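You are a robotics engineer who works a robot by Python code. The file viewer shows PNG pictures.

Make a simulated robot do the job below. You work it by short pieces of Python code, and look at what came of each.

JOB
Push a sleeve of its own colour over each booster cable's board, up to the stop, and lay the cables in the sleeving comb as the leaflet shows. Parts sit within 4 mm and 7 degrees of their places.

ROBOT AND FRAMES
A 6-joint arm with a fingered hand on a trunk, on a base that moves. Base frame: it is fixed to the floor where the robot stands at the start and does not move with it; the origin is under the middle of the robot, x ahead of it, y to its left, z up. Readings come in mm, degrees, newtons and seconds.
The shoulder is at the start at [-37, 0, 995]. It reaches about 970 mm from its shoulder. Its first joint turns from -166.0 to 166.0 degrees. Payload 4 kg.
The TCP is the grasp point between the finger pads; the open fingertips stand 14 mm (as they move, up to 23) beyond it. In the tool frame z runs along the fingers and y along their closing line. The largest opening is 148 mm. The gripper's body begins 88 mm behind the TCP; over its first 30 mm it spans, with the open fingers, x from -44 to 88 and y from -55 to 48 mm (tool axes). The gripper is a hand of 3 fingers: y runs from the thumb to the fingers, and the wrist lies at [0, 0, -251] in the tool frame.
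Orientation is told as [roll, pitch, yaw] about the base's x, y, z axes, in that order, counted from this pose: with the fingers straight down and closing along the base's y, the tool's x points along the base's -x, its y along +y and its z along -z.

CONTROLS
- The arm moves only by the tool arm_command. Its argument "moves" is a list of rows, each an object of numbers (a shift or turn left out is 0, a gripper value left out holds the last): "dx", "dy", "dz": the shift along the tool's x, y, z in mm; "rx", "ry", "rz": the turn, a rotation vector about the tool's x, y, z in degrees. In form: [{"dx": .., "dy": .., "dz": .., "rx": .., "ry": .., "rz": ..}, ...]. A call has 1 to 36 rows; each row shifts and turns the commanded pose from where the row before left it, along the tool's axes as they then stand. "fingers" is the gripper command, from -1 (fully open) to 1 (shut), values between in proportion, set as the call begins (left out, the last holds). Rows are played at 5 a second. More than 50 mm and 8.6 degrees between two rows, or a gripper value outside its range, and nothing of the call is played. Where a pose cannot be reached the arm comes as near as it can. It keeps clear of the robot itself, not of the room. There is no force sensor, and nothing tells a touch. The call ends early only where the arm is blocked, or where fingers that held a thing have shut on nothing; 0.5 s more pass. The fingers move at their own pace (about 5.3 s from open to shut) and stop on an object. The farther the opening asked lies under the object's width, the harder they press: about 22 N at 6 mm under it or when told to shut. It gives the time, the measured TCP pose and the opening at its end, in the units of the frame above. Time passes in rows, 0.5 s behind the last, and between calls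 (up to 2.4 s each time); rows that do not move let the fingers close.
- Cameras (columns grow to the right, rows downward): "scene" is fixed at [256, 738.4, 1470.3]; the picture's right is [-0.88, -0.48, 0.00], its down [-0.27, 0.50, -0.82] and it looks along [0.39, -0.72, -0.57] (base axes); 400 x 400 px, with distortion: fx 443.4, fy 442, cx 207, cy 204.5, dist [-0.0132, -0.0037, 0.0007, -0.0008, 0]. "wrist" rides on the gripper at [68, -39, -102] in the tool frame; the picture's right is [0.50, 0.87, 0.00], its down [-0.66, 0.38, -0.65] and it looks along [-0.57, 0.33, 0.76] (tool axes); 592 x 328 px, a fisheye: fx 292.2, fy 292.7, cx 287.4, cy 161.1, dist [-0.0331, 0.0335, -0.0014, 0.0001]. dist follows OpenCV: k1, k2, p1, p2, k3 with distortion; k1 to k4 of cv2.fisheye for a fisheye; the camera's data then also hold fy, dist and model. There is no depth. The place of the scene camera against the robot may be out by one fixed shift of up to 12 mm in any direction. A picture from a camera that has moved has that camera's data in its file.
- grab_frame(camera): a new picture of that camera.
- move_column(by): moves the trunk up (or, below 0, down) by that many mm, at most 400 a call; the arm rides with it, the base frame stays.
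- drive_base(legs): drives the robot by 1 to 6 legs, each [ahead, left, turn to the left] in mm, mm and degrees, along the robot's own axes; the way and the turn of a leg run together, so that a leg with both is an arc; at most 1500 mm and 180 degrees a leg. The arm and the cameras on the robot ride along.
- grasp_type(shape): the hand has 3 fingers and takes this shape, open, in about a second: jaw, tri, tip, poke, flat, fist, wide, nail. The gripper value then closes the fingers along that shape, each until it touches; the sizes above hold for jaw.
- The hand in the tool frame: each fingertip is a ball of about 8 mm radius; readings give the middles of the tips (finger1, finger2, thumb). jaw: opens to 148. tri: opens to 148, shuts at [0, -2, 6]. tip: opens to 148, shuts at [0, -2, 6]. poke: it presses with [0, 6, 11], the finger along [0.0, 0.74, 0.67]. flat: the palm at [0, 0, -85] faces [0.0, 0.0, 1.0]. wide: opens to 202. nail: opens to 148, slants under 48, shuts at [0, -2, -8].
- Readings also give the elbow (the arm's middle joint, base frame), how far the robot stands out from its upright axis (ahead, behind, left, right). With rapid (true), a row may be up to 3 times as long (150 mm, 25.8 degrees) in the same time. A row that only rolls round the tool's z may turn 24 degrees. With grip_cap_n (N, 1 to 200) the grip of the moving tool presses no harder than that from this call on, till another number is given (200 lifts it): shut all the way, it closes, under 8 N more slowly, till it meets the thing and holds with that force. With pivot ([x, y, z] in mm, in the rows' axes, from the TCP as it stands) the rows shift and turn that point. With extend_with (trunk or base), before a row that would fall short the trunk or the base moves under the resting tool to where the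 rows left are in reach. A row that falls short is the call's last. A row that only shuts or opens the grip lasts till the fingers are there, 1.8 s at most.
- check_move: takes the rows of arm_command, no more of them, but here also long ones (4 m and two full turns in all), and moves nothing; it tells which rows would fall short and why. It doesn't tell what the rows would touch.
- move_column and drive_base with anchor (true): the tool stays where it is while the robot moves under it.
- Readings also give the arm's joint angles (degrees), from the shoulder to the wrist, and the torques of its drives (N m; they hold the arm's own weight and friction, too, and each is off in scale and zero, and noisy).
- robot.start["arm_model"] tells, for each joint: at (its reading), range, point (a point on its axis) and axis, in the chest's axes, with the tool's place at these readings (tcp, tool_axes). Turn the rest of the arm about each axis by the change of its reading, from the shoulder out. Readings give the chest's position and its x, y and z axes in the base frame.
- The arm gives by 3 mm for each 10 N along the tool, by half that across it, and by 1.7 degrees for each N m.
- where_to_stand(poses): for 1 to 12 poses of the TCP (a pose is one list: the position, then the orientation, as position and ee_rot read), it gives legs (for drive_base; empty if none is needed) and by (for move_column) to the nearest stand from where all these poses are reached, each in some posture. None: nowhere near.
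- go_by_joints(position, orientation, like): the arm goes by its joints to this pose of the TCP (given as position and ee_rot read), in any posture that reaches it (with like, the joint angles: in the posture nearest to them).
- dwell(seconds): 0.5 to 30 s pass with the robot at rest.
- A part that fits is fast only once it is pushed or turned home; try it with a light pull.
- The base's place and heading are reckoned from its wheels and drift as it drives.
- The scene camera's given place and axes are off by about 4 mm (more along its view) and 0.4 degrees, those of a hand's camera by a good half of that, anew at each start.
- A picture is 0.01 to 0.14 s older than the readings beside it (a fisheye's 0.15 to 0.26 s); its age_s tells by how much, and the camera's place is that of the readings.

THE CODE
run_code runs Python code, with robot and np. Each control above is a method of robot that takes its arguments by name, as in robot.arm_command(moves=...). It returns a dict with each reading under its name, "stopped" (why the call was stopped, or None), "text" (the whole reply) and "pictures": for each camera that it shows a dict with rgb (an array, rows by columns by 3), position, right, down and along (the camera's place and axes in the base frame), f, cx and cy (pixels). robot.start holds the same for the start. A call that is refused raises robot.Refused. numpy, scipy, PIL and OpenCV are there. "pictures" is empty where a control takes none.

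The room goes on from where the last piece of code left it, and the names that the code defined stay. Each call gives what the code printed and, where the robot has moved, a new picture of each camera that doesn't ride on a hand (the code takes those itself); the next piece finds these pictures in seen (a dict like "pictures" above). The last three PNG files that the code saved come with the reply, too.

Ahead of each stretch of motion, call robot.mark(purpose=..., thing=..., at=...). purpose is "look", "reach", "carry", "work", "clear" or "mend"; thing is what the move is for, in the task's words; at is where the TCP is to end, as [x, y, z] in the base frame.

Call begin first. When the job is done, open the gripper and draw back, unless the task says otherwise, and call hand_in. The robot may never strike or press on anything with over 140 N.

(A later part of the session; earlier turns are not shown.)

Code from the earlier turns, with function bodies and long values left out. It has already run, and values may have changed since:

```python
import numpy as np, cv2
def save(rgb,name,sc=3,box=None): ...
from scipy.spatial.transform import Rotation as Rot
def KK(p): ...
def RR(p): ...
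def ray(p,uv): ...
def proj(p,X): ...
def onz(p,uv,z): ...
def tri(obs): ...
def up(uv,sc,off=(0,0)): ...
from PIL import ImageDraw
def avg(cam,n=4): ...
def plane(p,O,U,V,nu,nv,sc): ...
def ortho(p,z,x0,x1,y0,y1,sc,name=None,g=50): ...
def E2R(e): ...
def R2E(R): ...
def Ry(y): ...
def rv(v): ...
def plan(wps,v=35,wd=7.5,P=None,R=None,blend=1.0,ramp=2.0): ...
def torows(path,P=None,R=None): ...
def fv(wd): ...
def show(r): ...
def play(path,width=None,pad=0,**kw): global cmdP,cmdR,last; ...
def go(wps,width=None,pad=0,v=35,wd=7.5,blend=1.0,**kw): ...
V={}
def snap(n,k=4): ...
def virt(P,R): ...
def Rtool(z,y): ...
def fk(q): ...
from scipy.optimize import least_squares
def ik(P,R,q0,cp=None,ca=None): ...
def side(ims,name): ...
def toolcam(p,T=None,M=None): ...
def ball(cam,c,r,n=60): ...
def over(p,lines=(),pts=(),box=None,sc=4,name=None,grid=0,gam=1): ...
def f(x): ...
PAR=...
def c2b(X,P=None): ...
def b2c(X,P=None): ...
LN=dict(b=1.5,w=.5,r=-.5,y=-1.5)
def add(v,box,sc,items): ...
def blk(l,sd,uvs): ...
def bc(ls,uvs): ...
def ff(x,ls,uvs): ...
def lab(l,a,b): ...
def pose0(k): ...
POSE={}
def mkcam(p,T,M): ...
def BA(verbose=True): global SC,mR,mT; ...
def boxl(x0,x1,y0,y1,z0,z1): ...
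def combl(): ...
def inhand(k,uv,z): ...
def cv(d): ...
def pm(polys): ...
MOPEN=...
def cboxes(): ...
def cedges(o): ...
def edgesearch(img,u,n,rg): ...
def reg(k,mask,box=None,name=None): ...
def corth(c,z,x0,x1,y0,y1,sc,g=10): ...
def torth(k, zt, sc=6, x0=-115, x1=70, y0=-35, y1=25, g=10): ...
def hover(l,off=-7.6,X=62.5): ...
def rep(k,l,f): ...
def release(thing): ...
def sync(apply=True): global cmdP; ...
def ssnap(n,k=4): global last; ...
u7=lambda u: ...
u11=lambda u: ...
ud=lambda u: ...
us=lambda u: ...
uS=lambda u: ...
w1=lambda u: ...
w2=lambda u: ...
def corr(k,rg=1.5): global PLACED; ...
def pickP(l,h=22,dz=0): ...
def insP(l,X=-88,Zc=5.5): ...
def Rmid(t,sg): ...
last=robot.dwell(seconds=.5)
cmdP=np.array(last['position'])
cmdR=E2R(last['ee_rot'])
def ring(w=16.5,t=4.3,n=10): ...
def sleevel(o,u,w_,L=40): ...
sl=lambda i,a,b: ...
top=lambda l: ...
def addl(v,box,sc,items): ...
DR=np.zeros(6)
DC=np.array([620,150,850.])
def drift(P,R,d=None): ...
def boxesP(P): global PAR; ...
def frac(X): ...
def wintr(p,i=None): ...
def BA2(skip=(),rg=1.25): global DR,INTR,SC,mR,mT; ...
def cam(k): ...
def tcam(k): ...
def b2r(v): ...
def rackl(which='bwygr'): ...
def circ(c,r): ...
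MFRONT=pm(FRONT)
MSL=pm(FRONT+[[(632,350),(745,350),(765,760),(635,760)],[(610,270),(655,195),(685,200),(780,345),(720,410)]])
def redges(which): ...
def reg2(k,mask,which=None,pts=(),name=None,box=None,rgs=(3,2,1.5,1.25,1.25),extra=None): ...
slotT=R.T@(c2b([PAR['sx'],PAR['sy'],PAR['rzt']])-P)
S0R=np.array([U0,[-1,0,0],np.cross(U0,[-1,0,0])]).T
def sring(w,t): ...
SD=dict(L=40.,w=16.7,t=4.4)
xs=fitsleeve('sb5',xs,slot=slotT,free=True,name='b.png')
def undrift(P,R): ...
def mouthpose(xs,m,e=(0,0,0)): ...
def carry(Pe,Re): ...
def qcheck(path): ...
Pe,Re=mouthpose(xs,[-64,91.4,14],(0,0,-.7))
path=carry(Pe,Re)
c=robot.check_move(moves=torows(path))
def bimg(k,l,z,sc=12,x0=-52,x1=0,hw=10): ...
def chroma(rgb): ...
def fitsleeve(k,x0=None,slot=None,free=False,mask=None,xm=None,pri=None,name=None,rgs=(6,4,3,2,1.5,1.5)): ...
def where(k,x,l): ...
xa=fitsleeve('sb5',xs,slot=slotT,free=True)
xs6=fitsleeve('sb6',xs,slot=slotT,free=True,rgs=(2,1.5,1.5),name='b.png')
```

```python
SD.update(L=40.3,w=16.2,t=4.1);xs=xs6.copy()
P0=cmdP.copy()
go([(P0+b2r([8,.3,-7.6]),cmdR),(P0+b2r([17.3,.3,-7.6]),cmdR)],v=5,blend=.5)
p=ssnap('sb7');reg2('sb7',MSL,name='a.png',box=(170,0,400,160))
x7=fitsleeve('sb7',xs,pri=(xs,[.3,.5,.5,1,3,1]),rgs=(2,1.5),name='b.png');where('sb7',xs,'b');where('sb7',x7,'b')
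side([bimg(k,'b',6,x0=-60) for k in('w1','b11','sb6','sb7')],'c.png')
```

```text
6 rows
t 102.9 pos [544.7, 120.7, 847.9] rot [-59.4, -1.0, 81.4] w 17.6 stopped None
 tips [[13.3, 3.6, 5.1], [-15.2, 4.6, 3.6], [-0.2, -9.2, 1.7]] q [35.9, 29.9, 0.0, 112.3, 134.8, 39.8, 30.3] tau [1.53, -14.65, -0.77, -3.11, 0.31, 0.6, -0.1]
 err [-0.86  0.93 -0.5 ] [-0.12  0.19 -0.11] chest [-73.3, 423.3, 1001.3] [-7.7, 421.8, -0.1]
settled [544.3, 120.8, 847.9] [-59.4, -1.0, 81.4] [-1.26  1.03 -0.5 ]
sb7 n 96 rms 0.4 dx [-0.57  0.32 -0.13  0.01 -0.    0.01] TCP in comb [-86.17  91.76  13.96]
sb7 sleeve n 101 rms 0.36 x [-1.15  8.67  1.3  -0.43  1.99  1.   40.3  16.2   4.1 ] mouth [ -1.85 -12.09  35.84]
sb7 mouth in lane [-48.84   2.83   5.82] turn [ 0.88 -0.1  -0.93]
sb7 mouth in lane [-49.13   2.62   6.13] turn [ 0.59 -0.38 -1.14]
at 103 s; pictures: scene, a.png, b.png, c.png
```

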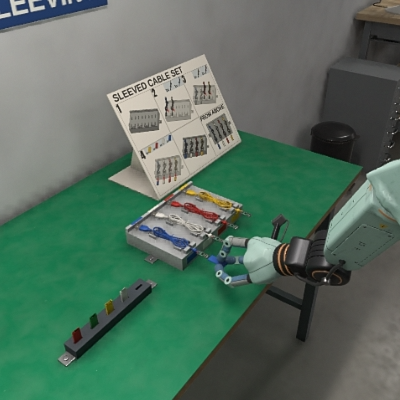

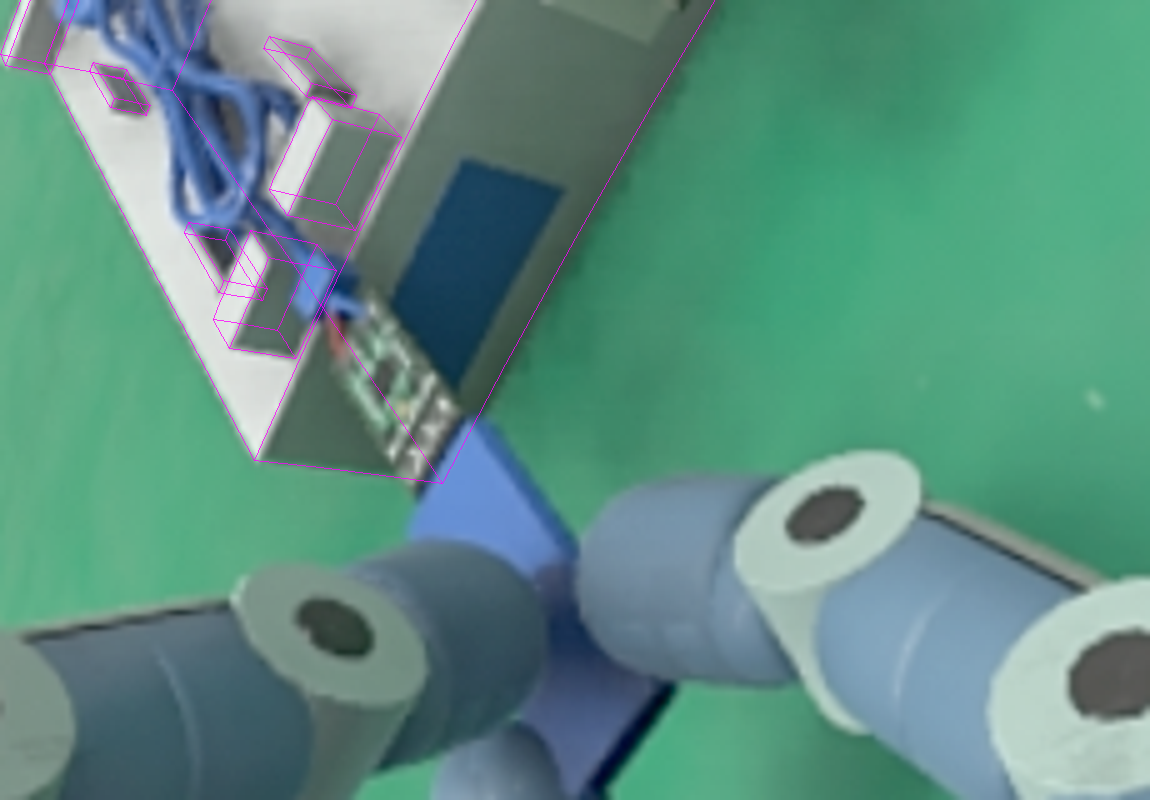

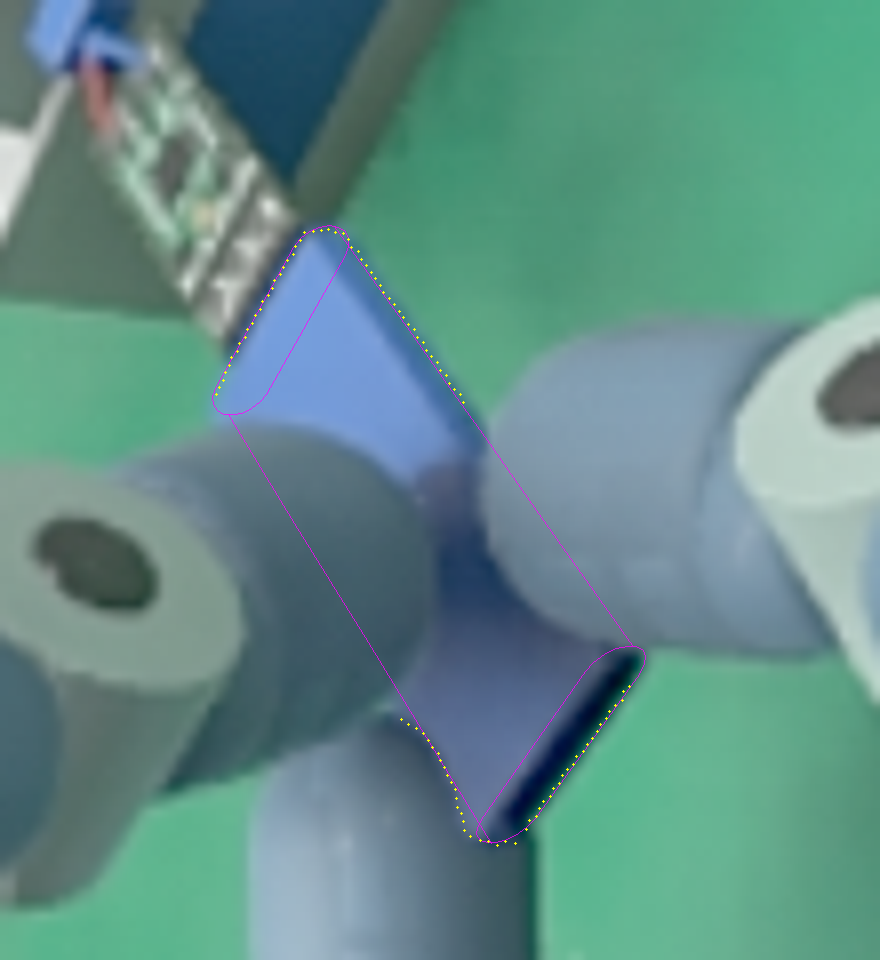

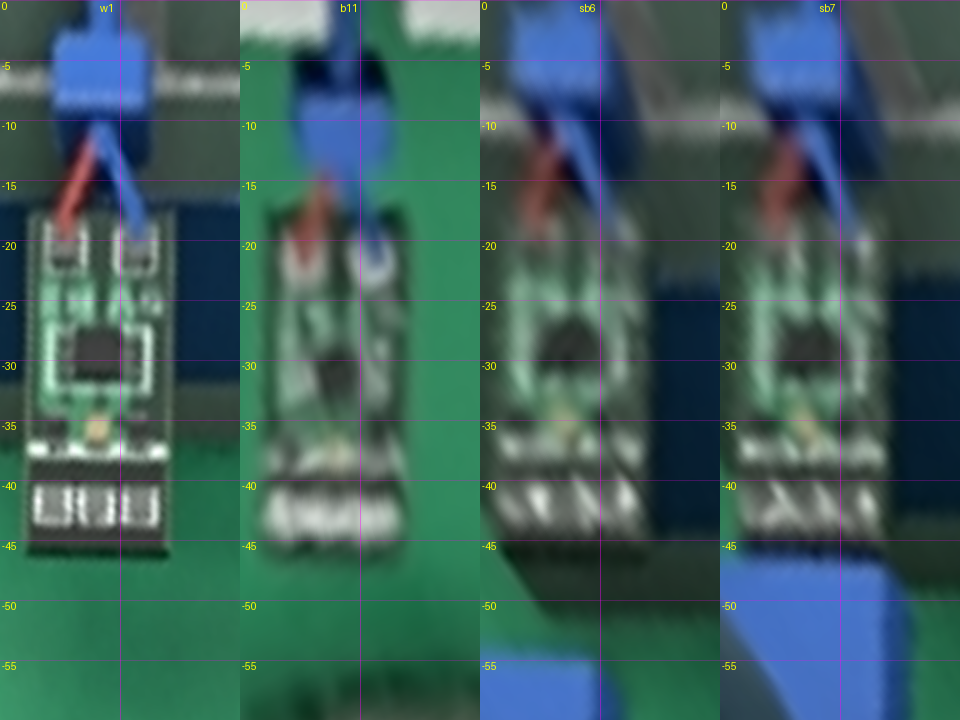

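```python
robot.mark(purpose='work',thing='blue sleeve',at=(cmdP+b2r([40,-1,0])).round().tolist())
P0=cmdP.copy()
play([(P0+b2r(d),cmdR) for d in([1.5,-.4,-.1],[3.5,-.6,-.15],[5.5,-.6,-.15],[8,-.65,-.15],[10,-.7,-.15])])
p=ssnap('sb8');reg2('sb8',MSL)
x8=fitsleeve('sb8',x7,pri=(x7,[.3,.5,.5,1,3,1]),rgs=(3,2,1.5),name='b.png');where('sb8',x8,'b')
side([bimg(k,'b',6,x0=-60) for k in('sb7','sb8')],'c.png')
save(avg('scene',12)['rgb'],'s.png',14,(180,225,250,285))
```

```text
5 rows
t 104.7 pos [554.3, 118.6, 848.1] rot [-59.4, -1.1, 81.2] w 17.6 stopped None
 tips [[13.3, 3.6, 5.1], [-15.2, 4.6, 3.6], [-0.2, -9.2, 1.7]] q [35.5, 30.7, 0.0, 110.6, 134.6, 39.0, 31.0] tau [1.42, -14.44, -0.8, -3.35, 0.3, 0.51, -0.08]
 err [-1.12  0.66 -0.17] [-0.02  0.18 -0.31] chest [-73.4, 423.3, 1001.3] [-7.7, 421.8, -0.1]
settled [554.1, 118.6, 848.1] [-59.3, -1.0, 81.3] [-1.32  0.66 -0.17]
sb8 n 100 rms 0.45 dx [-0.43 -0.18  0.    0.01 -0.01  0.01] TCP in comb [-76.51  91.    12.93]
sb8 sleeve n 102 rms 0.33 x [-1.11  8.65  1.28 -0.36  2.13  1.05 40.3  16.2   4.1 ] mouth [ -1.84 -12.03  35.86]
sb8 mouth in lane [-39.48   1.83   5.  ] turn [ 0.63 -0.2  -1.13]
at 105 s; pictures: scene, b.png, c.png, s.png
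```

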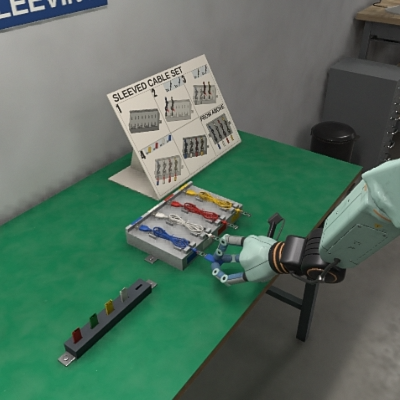

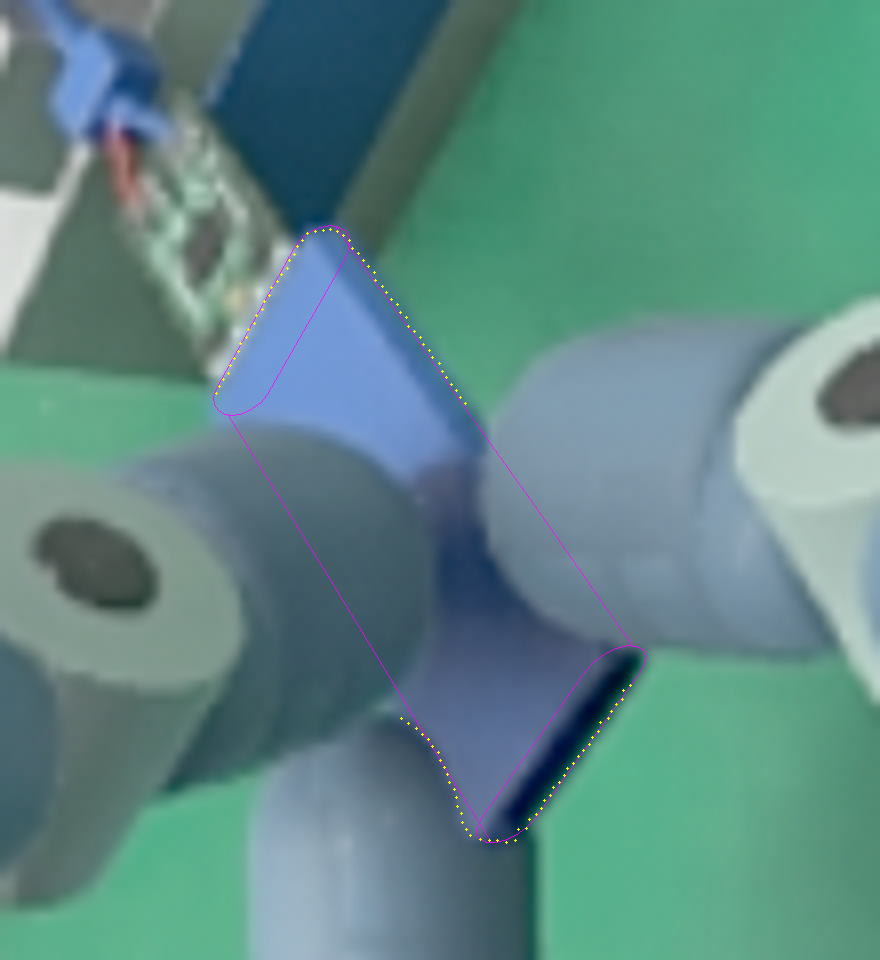

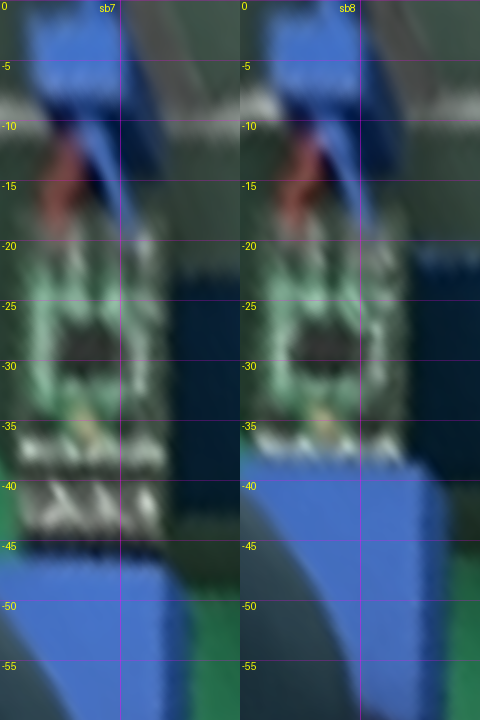

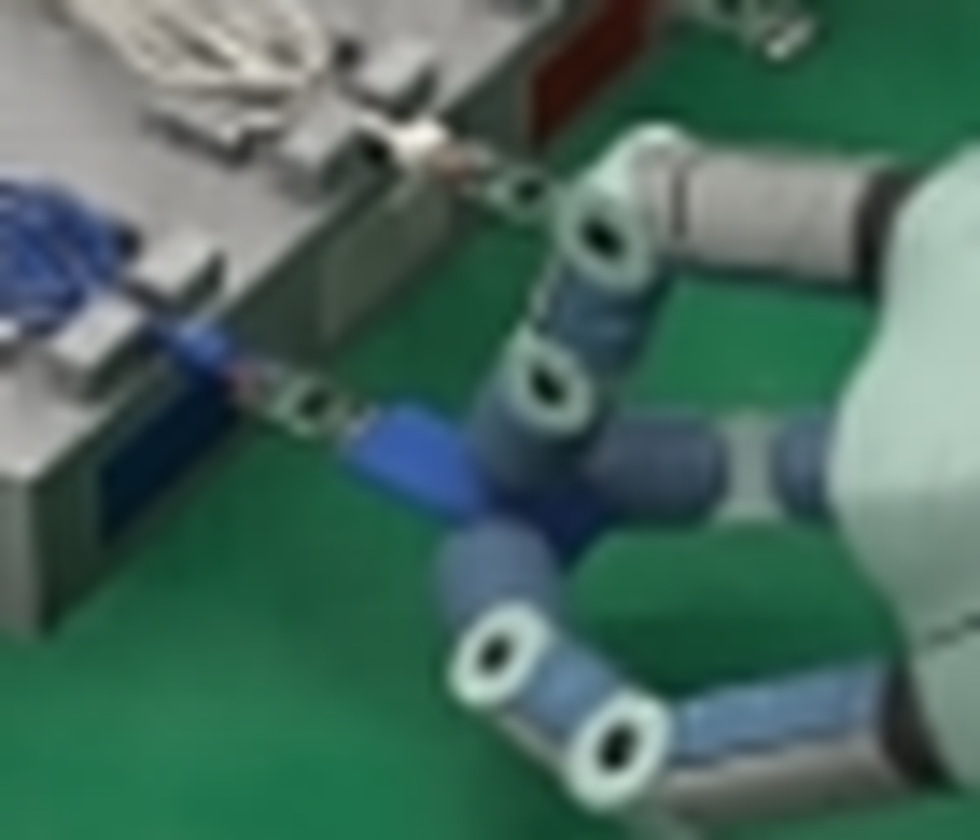

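```python
P0=cmdP.copy()
play([(P0+b2r([x,-.016*x,min(.9,.4*x)]),cmdR) for x in(1.5,4,8,12,16,20,23,26,28.5)])
p=ssnap('sb9');reg2('sb9',MSL)
x9=fitsleeve('sb9',x8,pri=(x8,[.3,.5,.5,1,3,1]),rgs=(3,2,1.5),name='b.png');where('sb9',x8,'b');where('sb9',x9,'b')
side([bimg(k,'b',6,x0=-50,x1=20) for k in('sb8','sb9')],'c.png')
save(avg('scene',12)['rgb'],'s.png',9,(120,205,240,285))
```

```text
9 rows
t 107.5 pos [582.7, 114.5, 848.5] rot [-59.3, -1.0, 81.3] w 17.6 stopped None
 tips [[13.3, 3.6, 5.1], [-15.2, 4.6, 3.6], [-0.2, -9.2, 1.7]] q [33.9, 32.8, 0.0, 104.9, 133.4, 35.8, 34.1] tau [1.74, -15.87, -0.7, -3.4, 0.3, 0.58, -0.12]
 err [-0.98  0.24 -0.7 ] [-0.1   0.29 -0.21] chest [-73.3, 423.3, 1001.3] [-7.7, 421.8, -0.1]
settled [582.2, 114.4, 848.6] [-59.3, -1.0, 81.3] [-1.48  0.14 -0.6 ]
sb9 n 96 rms 0.45 dx [-0.69  1.05  0.01  0.   -0.05  0.03] TCP in comb [-47.46  90.12  14.63]
sb9 sleeve n 100 rms 0.29 x [-1.07  8.63  1.49 -0.2   3.2   1.64 40.3  16.2   4.1 ] mouth [ -2.22 -11.38  36.45]
sb9 mouth in lane [-10.43   0.95   6.73] turn [ 0.64 -0.25 -1.12]
sb9 mouth in lane [-10.24   1.33   5.89] turn [ 0.81  0.82 -0.52]
at 108 s; pictures: scene, b.png, c.png, s.png
```

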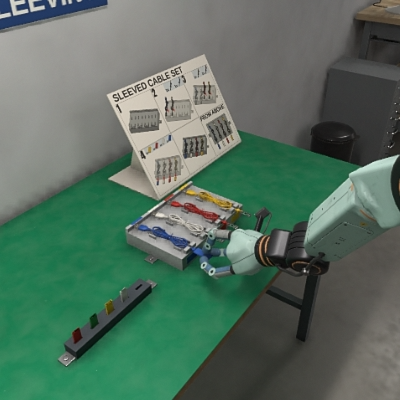

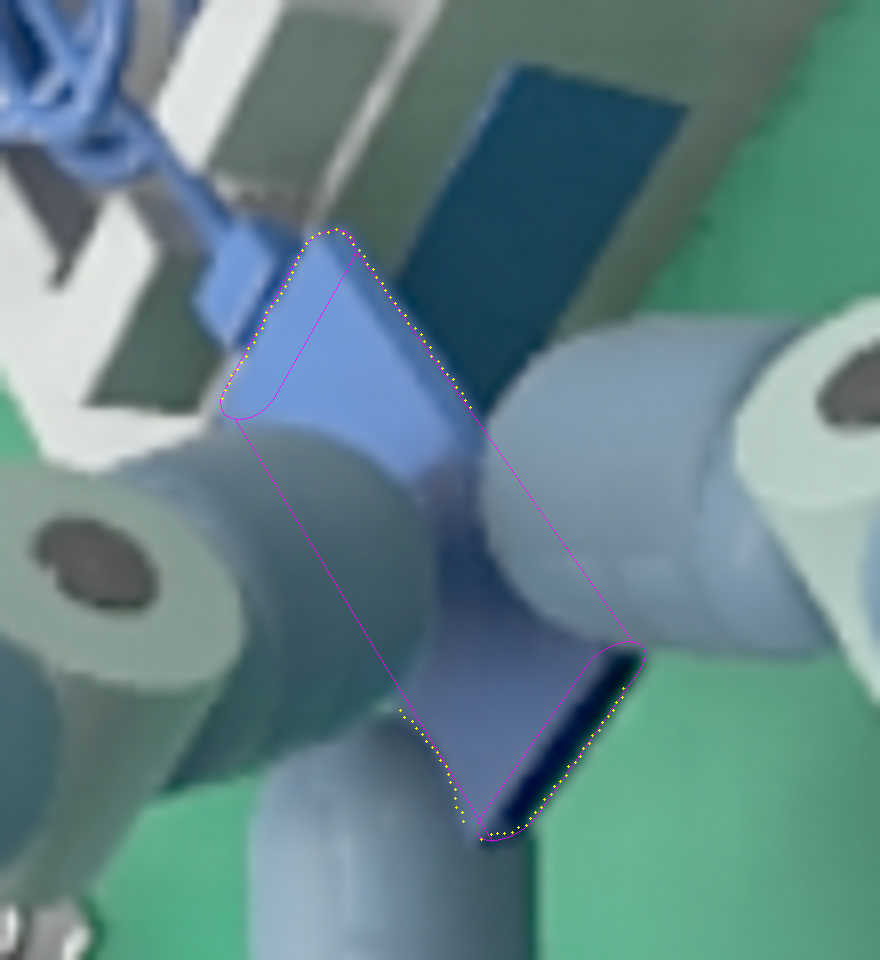

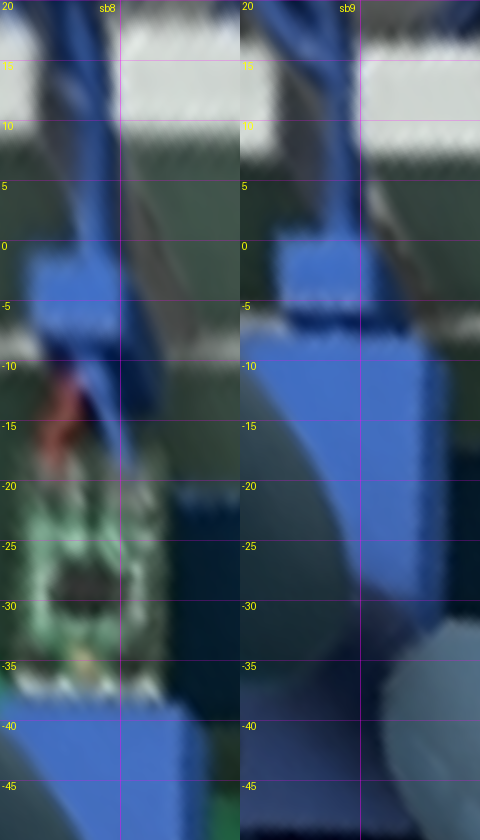

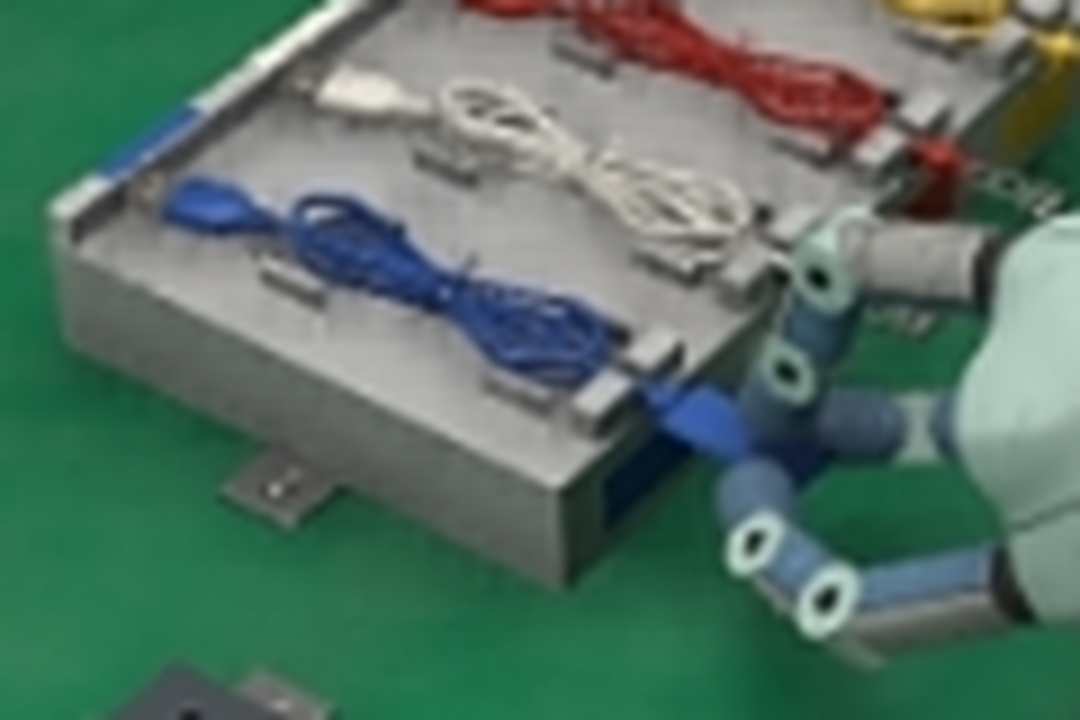

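```python
P0=cmdP.copy()
play([(P0+b2r([x,0,0]),cmdR) for x in(1,2,3)])
p=ssnap('sb10');reg2('sb10',MSL);print(last['fingertips'],last['joint torques'])
x10=fitsleeve('sb10',x9,pri=(x9,[.3,1,1,1,3,1]),rgs=(3,2,1.5),name='b.png');where('sb10',x10,'b')
side([bimg(k,'b',6,x0=-50,x1=20) for k in('sb8','sb9','sb10')],'c.png')
save(avg('scene',12)['rgb'],'s.png',9,(120,205,240,285))
```

```text
3 rows
t 108.8 pos [584.9, 114.2, 848.5] rot [-59.4, -1.1, 81.4] w 17.7 stopped None
 tips [[13.3, 3.6, 5.1], [-15.2, 4.6, 3.6], [-0.2, -9.2, 1.7]] q [33.8, 33.0, 0.0, 104.4, 133.2, 35.5, 34.4] tau [0.92, -15.58, -0.89, -4.39, 0.29, 0.69, -0.01]
 err [-1.76  0.28 -0.7 ] [-0.02  0.18 -0.11] chest [-73.6, 423.3, 1001.3] [-7.7, 421.8, -0.1]
settled [584.9, 114.2, 848.6] [-59.3, -1.0, 81.3] [-1.76  0.28 -0.6 ]
sb10 n 107 rms 0.48 dx [-0.3   0.77  0.    0.   -0.03  0.02] TCP in comb [-44.75  90.22  14.8 ]
[[13.3, 3.6, 5.1], [-15.2, 4.6, 3.6], [-0.2, -9.2, 1.7]] [0.99, -15.68, -0.71, -4.31, 0.42, 0.73, -0.09]
sb10 sleeve n 99 rms 0.44 x [-1.12  8.96  0.41 -0.71  3.67  1.58 40.3  16.2   4.1 ] mouth [ -2.22 -10.76  35.53]
sb10 mouth in lane [-8.64  1.5   5.97] turn [ 0.31  1.33 -0.55]
at 109 s; pictures: scene, b.png, c.png, s.png
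```

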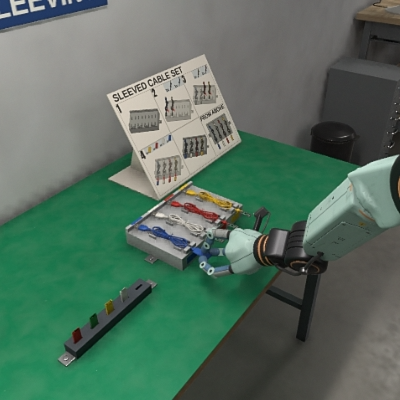

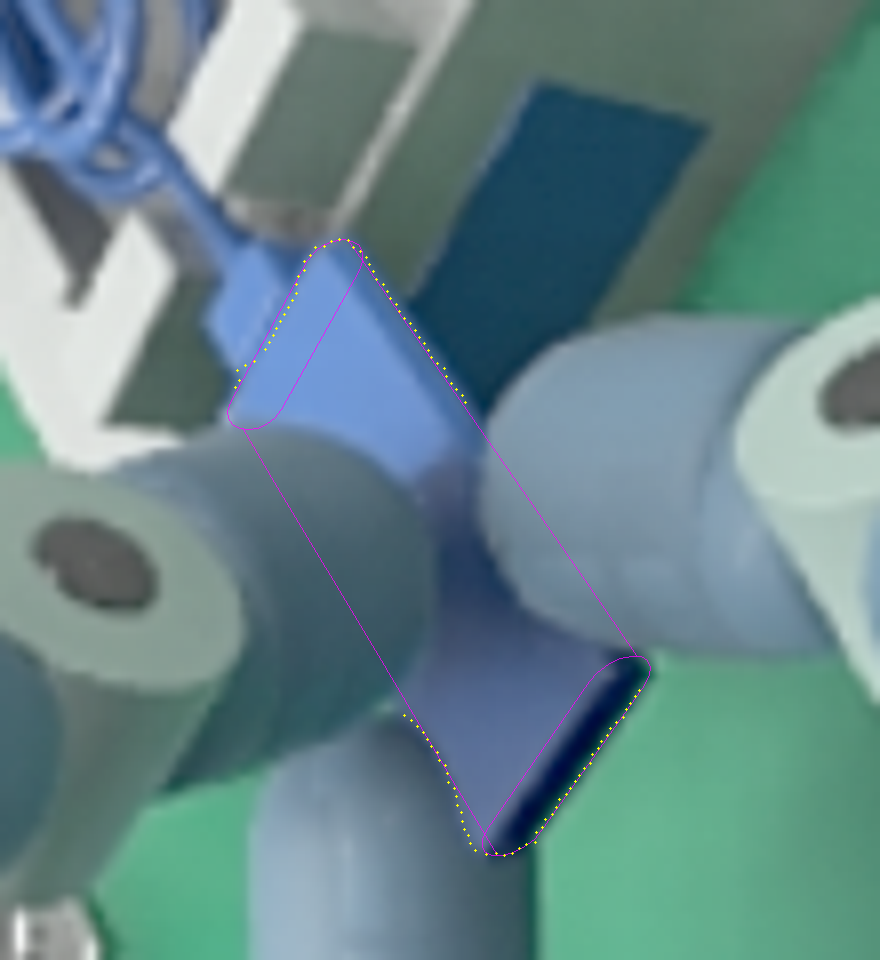

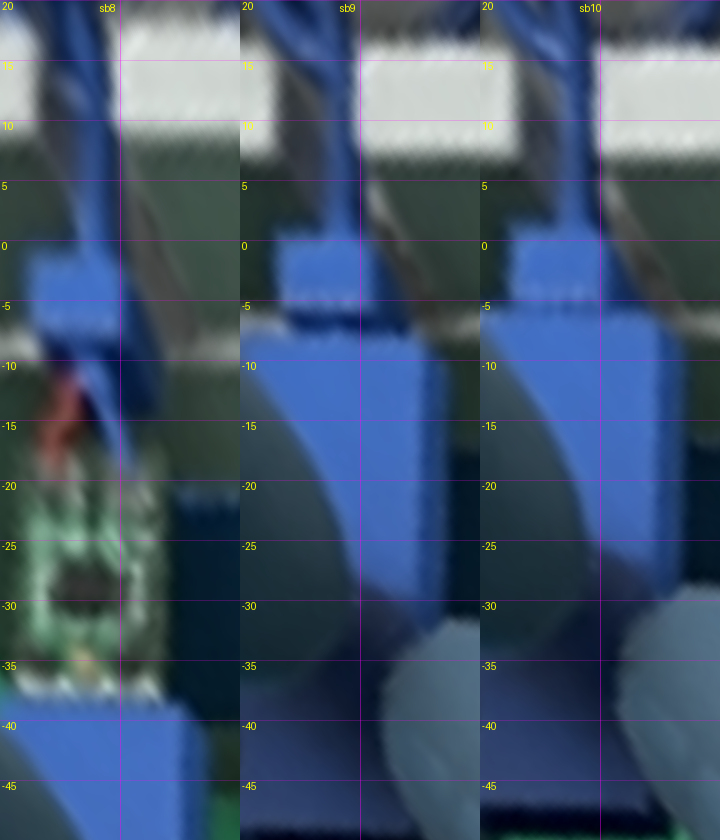

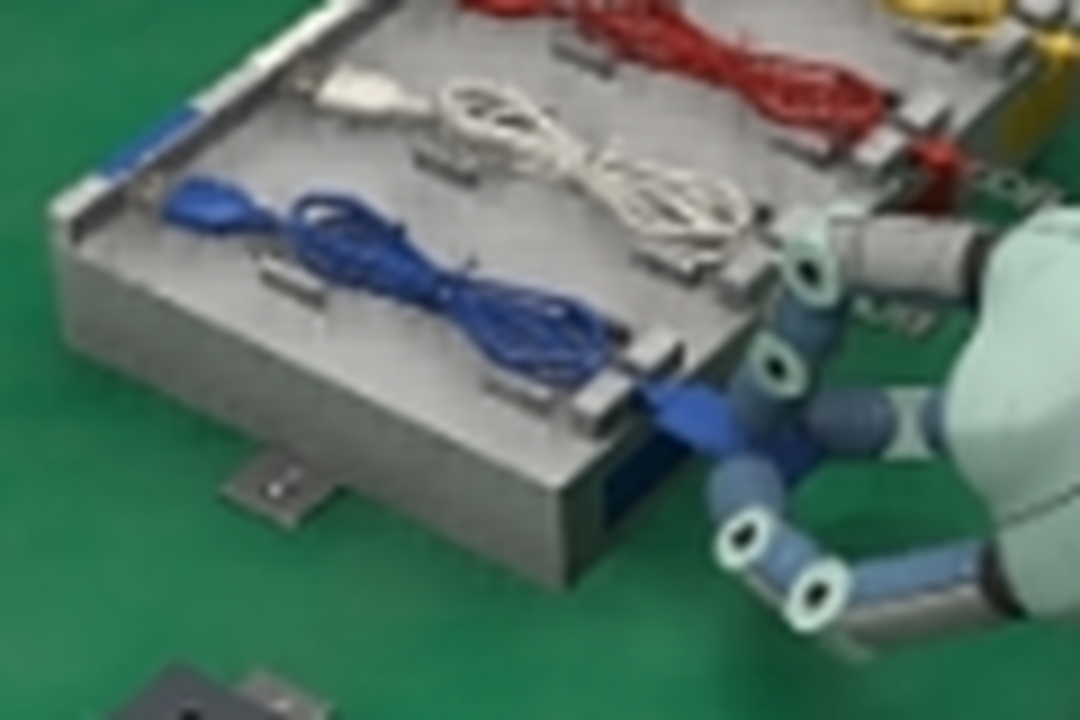

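```python
P0=cmdP.copy()
play([(P0+b2r([x,0,0]),cmdR) for x in(1,2)])
p=ssnap('sb11');reg2('sb11',MSL);print(last['fingertips'],last['joint torques'])
x11=fitsleeve('sb11',x10,pri=(x10,[.3,1,1,1,3,1]),rgs=(3,2,1.5));where('sb11',x11,'b')
P0=cmdP.copy()
play([(P0+b2r([-x,0,0]),cmdR) for x in(1.2,2.4)])
p=ssnap('sb12');reg2('sb12',MSL);print(last['fingertips'],last['joint torques'])
x12=fitsleeve('sb12',x11,pri=(x11,[.3,1,1,1,3,1]),rgs=(3,2,1.5),name='b.png');where('sb12',x12,'b')
side([bimg(k,'b',6,x0=-55,x1=20) for k in('sb9','sb10','sb11','sb12')],'c.png')
```

```text
2 rows
t 109.8 pos [586.8, 114.6, 849.5] rot [-59.3, -1.0, 81.3] w 17.7 stopped None
 tips [[14.1, 3.8, 3.8], [-15.2, 4.6, 3.6], [-0.2, -9.2, 1.7]] q [33.6, 32.9, 0.0, 104.4, 133.4, 35.4, 34.3] tau [0.78, -16.24, -0.76, -4.5, 0.39, 0.74, -0.1]
 err [-1.85  0.91  0.29] [-0.1   0.29 -0.21] chest [-73.7, 423.3, 1001.3] [-7.7, 421.8, -0.1]
settled [586.8, 114.6, 849.5] [-59.3, -1.0, 81.3] [-1.85  0.91  0.29]
sb11 n 103 rms 0.48 dx [-1.16  1.55  0.03  0.   -0.04  0.03] TCP in comb [-44.26  91.35  15.17]
[[14.1, 3.8, 3.8], [-15.2, 4.6, 3.6], [-0.2, -9.2, 1.7]] [0.84, -15.98, -0.64, -4.78, 0.36, 0.82, -0.04]
sb11 sleeve n 100 rms 0.45 x [-0.98  9.12 -0.04 -0.85  3.88  1.56 40.3  16.2   4.1 ] mouth [ -2.06 -10.48  35.16]
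sb11 mouth in lane [-8.62  2.46  6.28] turn [ 0.19  1.55 -0.62]
2 rows
t 111.6 pos [587.5, 113.8, 847.6] rot [-59.4, -1.1, 81.3] w 17.7 stopped None
 tips [[14.1, 3.8, 3.8], [-15.2, 4.6, 3.6], [-0.2, -9.2, 1.7]] q [33.7, 33.0, 0.0, 104.4, 133.3, 35.5, 34.3] tau [0.89, -15.5, -0.69, -4.43, 0.3, 0.66, -0.02]
 err [ 1.23 -0.16 -1.6 ] [-0.02  0.18 -0.21] chest [-73.6, 423.3, 1001.3] [-7.7, 421.8, -0.1]
settled [587.4, 113.9, 847.8] [-59.4, -1.0, 81.3] [ 1.13 -0.06 -1.4 ]
sb12 n 99 rms 0.47 dx [-1.26  1.22  0.12  0.01 -0.03  0.02] TCP in comb [-44.53  90.73  14.58]
[[14.1, 3.8, 3.8], [-15.2, 4.6, 3.6], [-0.2, -9.2, 1.7]] [1.01, -15.8, -0.73, -4.43, 0.38, 0.73, -0.05]
sb12 sleeve n 99 rms 0.44 x [-0.9   8.83  0.01 -0.92  3.89  1.71 40.3  16.2   4.1 ] mouth [ -2.08 -10.76  35.22]
sb12 mouth in lane [-8.7   1.87  5.92] turn [ 0.07  1.52 -0.44]
at 112 s; pictures: scene, b.png, c.png
```

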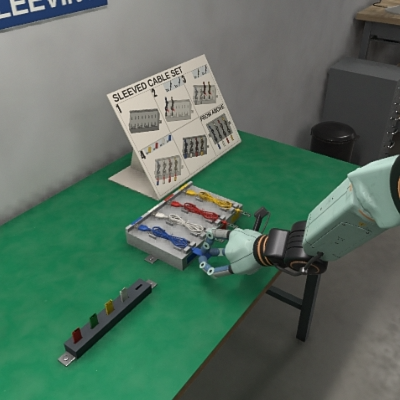

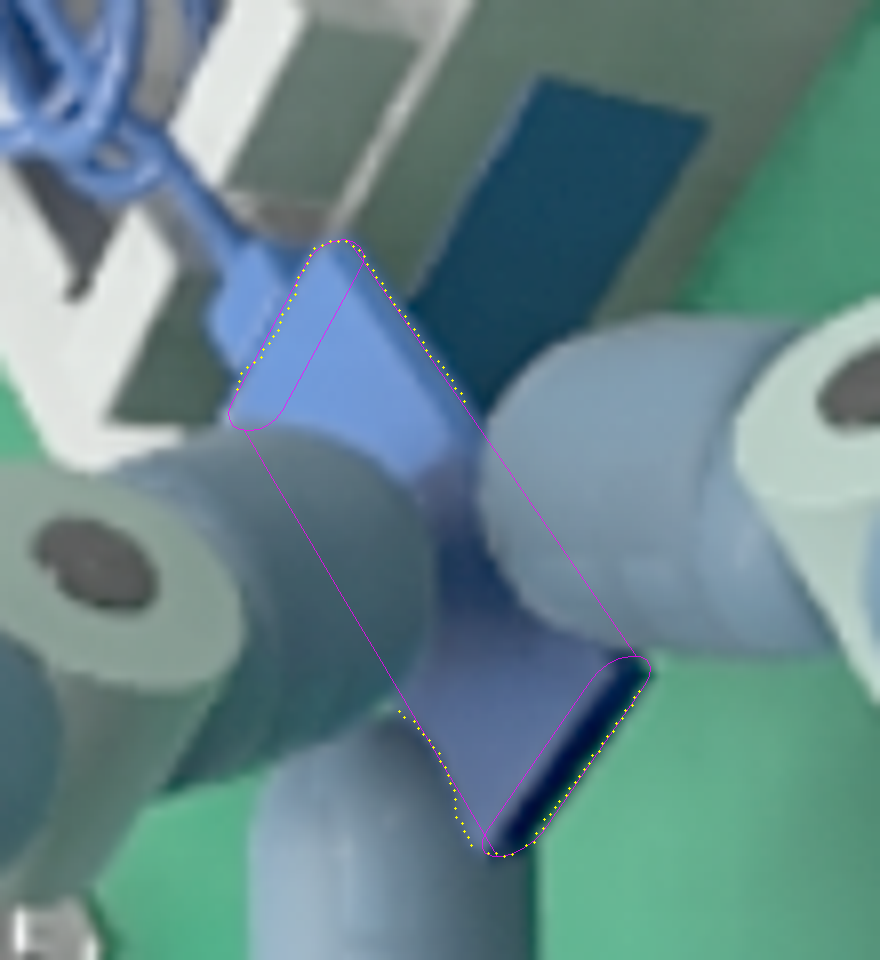

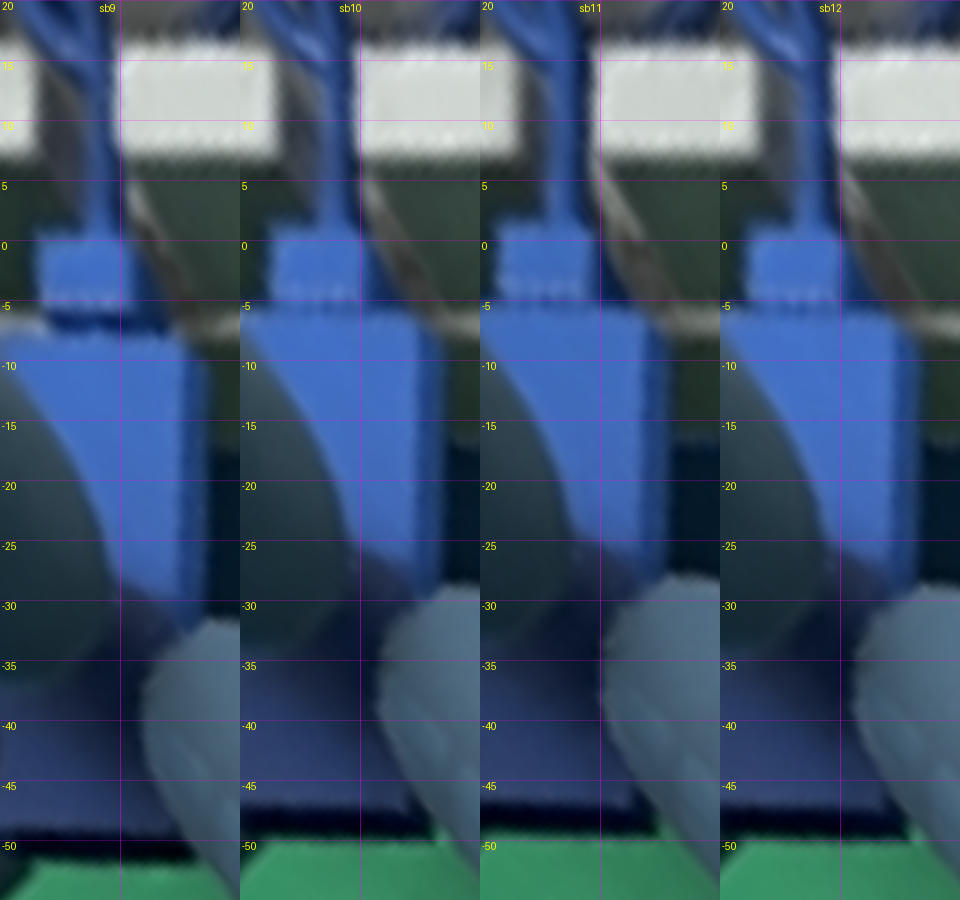

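```python
sync();P0=cmdP.copy()
play([(P0+b2r([-x,-.4*x,0]),cmdR) for x in(1,2,3)])
p=ssnap('sb13');reg2('sb13',MSL);print(last['fingertips'],last['joint torques'])
x13=fitsleeve('sb13',x12,pri=(x12,[.3,1,1,1,3,1]),rgs=(3,2,1.5),name='b.png');where('sb13',x13,'b')
side([bimg(k,'b',6,x0=-55,x1=20) for k in('sb8','sb12','sb13')],'c.png')
```

```text
sync [-0.05 -0.01 -0.91]
3 rows
t 113.1 pos [582.4, 113.0, 848.4] rot [-59.4, -1.0, 81.3] w 17.7 stopped None
 tips [[14.1, 3.8, 3.8], [-15.2, 4.6, 3.6], [-0.2, -9.2, 1.7]] q [34.0, 32.9, 0.0, 105.0, 133.4, 35.9, 33.9] tau [1.94, -15.11, -0.75, -3.79, 0.22, 0.57, -0.01]
 err [-0.7  -0.1   0.11] [-0.12  0.19 -0.21] chest [-73.4, 423.3, 1001.3] [-7.7, 421.8, -0.1]
settled [582.4, 113.0, 848.4] [-59.4, -1.0, 81.3] [-0.7  -0.1   0.11]
sb13 n 98 rms 0.45 dx [-0.93  0.96 -0.51  0.   -0.02  0.02] TCP in comb [-47.9   89.45  13.96]
[[14.1, 3.8, 3.8], [-15.2, 4.6, 3.6], [-0.2, -9.2, 1.7]] [1.54, -15.6, -0.62, -3.89, 0.28, 0.55, -0.09]
sb13 sleeve n 96 rms 0.42 x [-0.79  8.24  0.58 -0.89  3.43  1.7  40.3  16.2   4.1 ] mouth [ -1.97 -11.64  35.62]
sb13 mouth in lane [-11.26   0.41   5.86] turn [ 0.09  1.04 -0.49]
at 114 s; pictures: scene, b.png, c.png
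```

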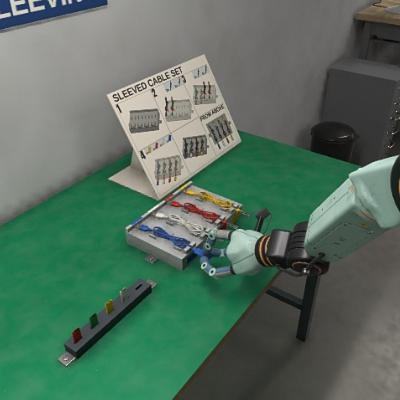

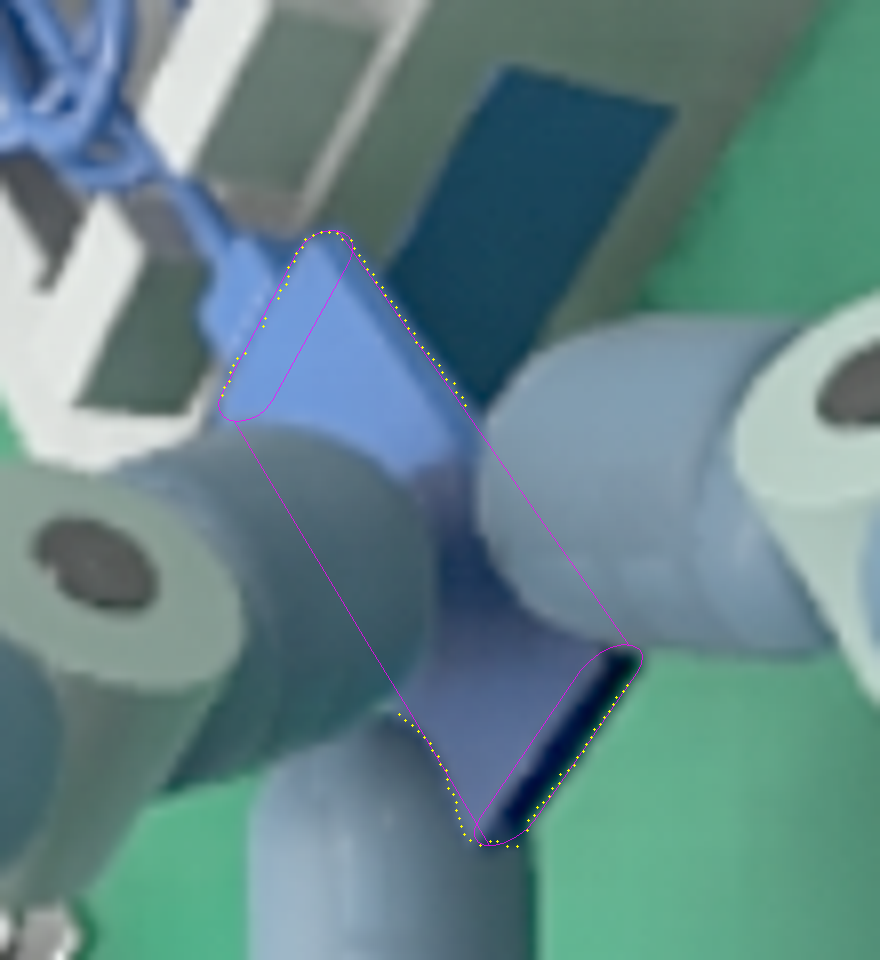

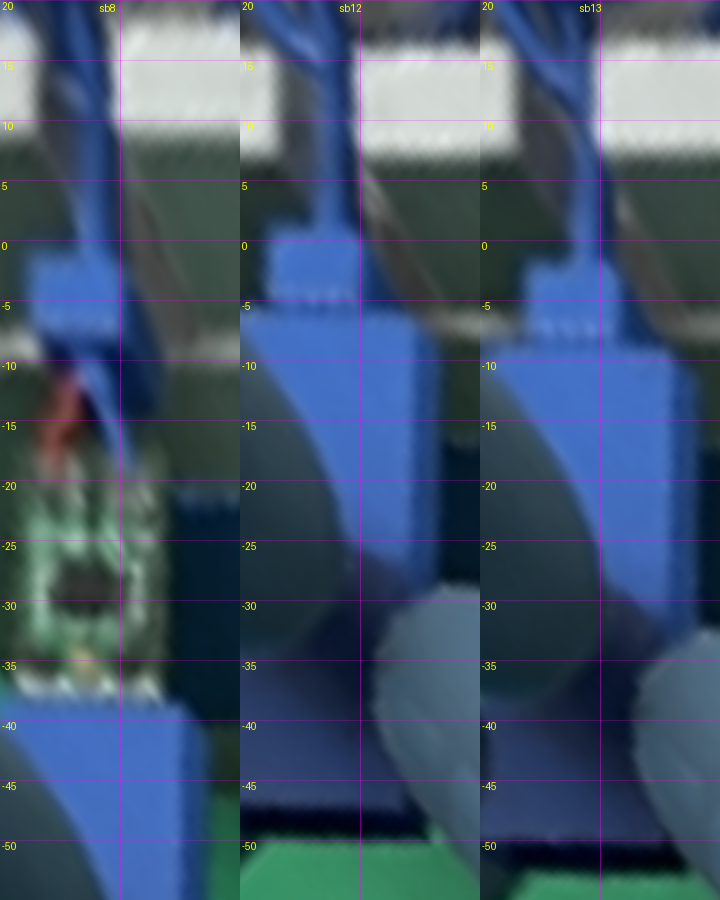

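```python
def letgo(thing,fw=1.8):
    P0=cmdP.copy();robot.mark(purpose='clear',thing=thing,at=(P0+b2r([-22,0,24])).round().tolist())
    play([(P0+b2r(d),cmdR) for d in([fw*.6,0,1.5],[fw,0,2.5],[fw,0,2.8],[fw,0,3],[fw-1,0,3.5],[-3,0,6],[-9,0,11],[-16,0,18],[-22,0,24])],width=28)
letgo('blue sleeve')
p=ssnap('sb14');reg2('sb14',MOPEN|MSL);save(p['rgb'],'w.png',2.5)
side([bimg(k,'b',8,x0=-58,x1=20,hw=13) for k in('sb8','sb13','sb14')],'c.png')
save(avg('scene',12)['rgb'],'s.png',9,(120,190,260,285))
```

```text
9 rows
t 115.7 pos [562.0, 115.8, 873.0] rot [-59.4, -1.0, 81.3] w 28.7 stopped None
 tips [[20.0, 10.6, 5.9], [-18.7, 11.5, 6.2], [-0.9, -22.3, 5.6]] q [35.6, 28.4, 0.0, 108.9, 130.9, 36.4, 35.7] tau [1.49, -14.38, -0.68, -4.01, 0.26, 0.47, 0.0]
 err [0.79 0.2  0.73] [-0.12  0.19 -0.21] chest [-73.4, 423.3, 1001.3] [-7.7, 421.8, -0.1]
settled [562.2, 115.7, 872.9] [-59.4, -1.0, 81.3] [0.99 0.1  0.63]
sb14 n 99 rms 0.42 dx [-1.01  0.69 -0.38  0.   -0.01  0.01] TCP in comb [-68.39  88.6   37.96]
at 116 s; pictures: scene, w.png, c.png, s.png
```

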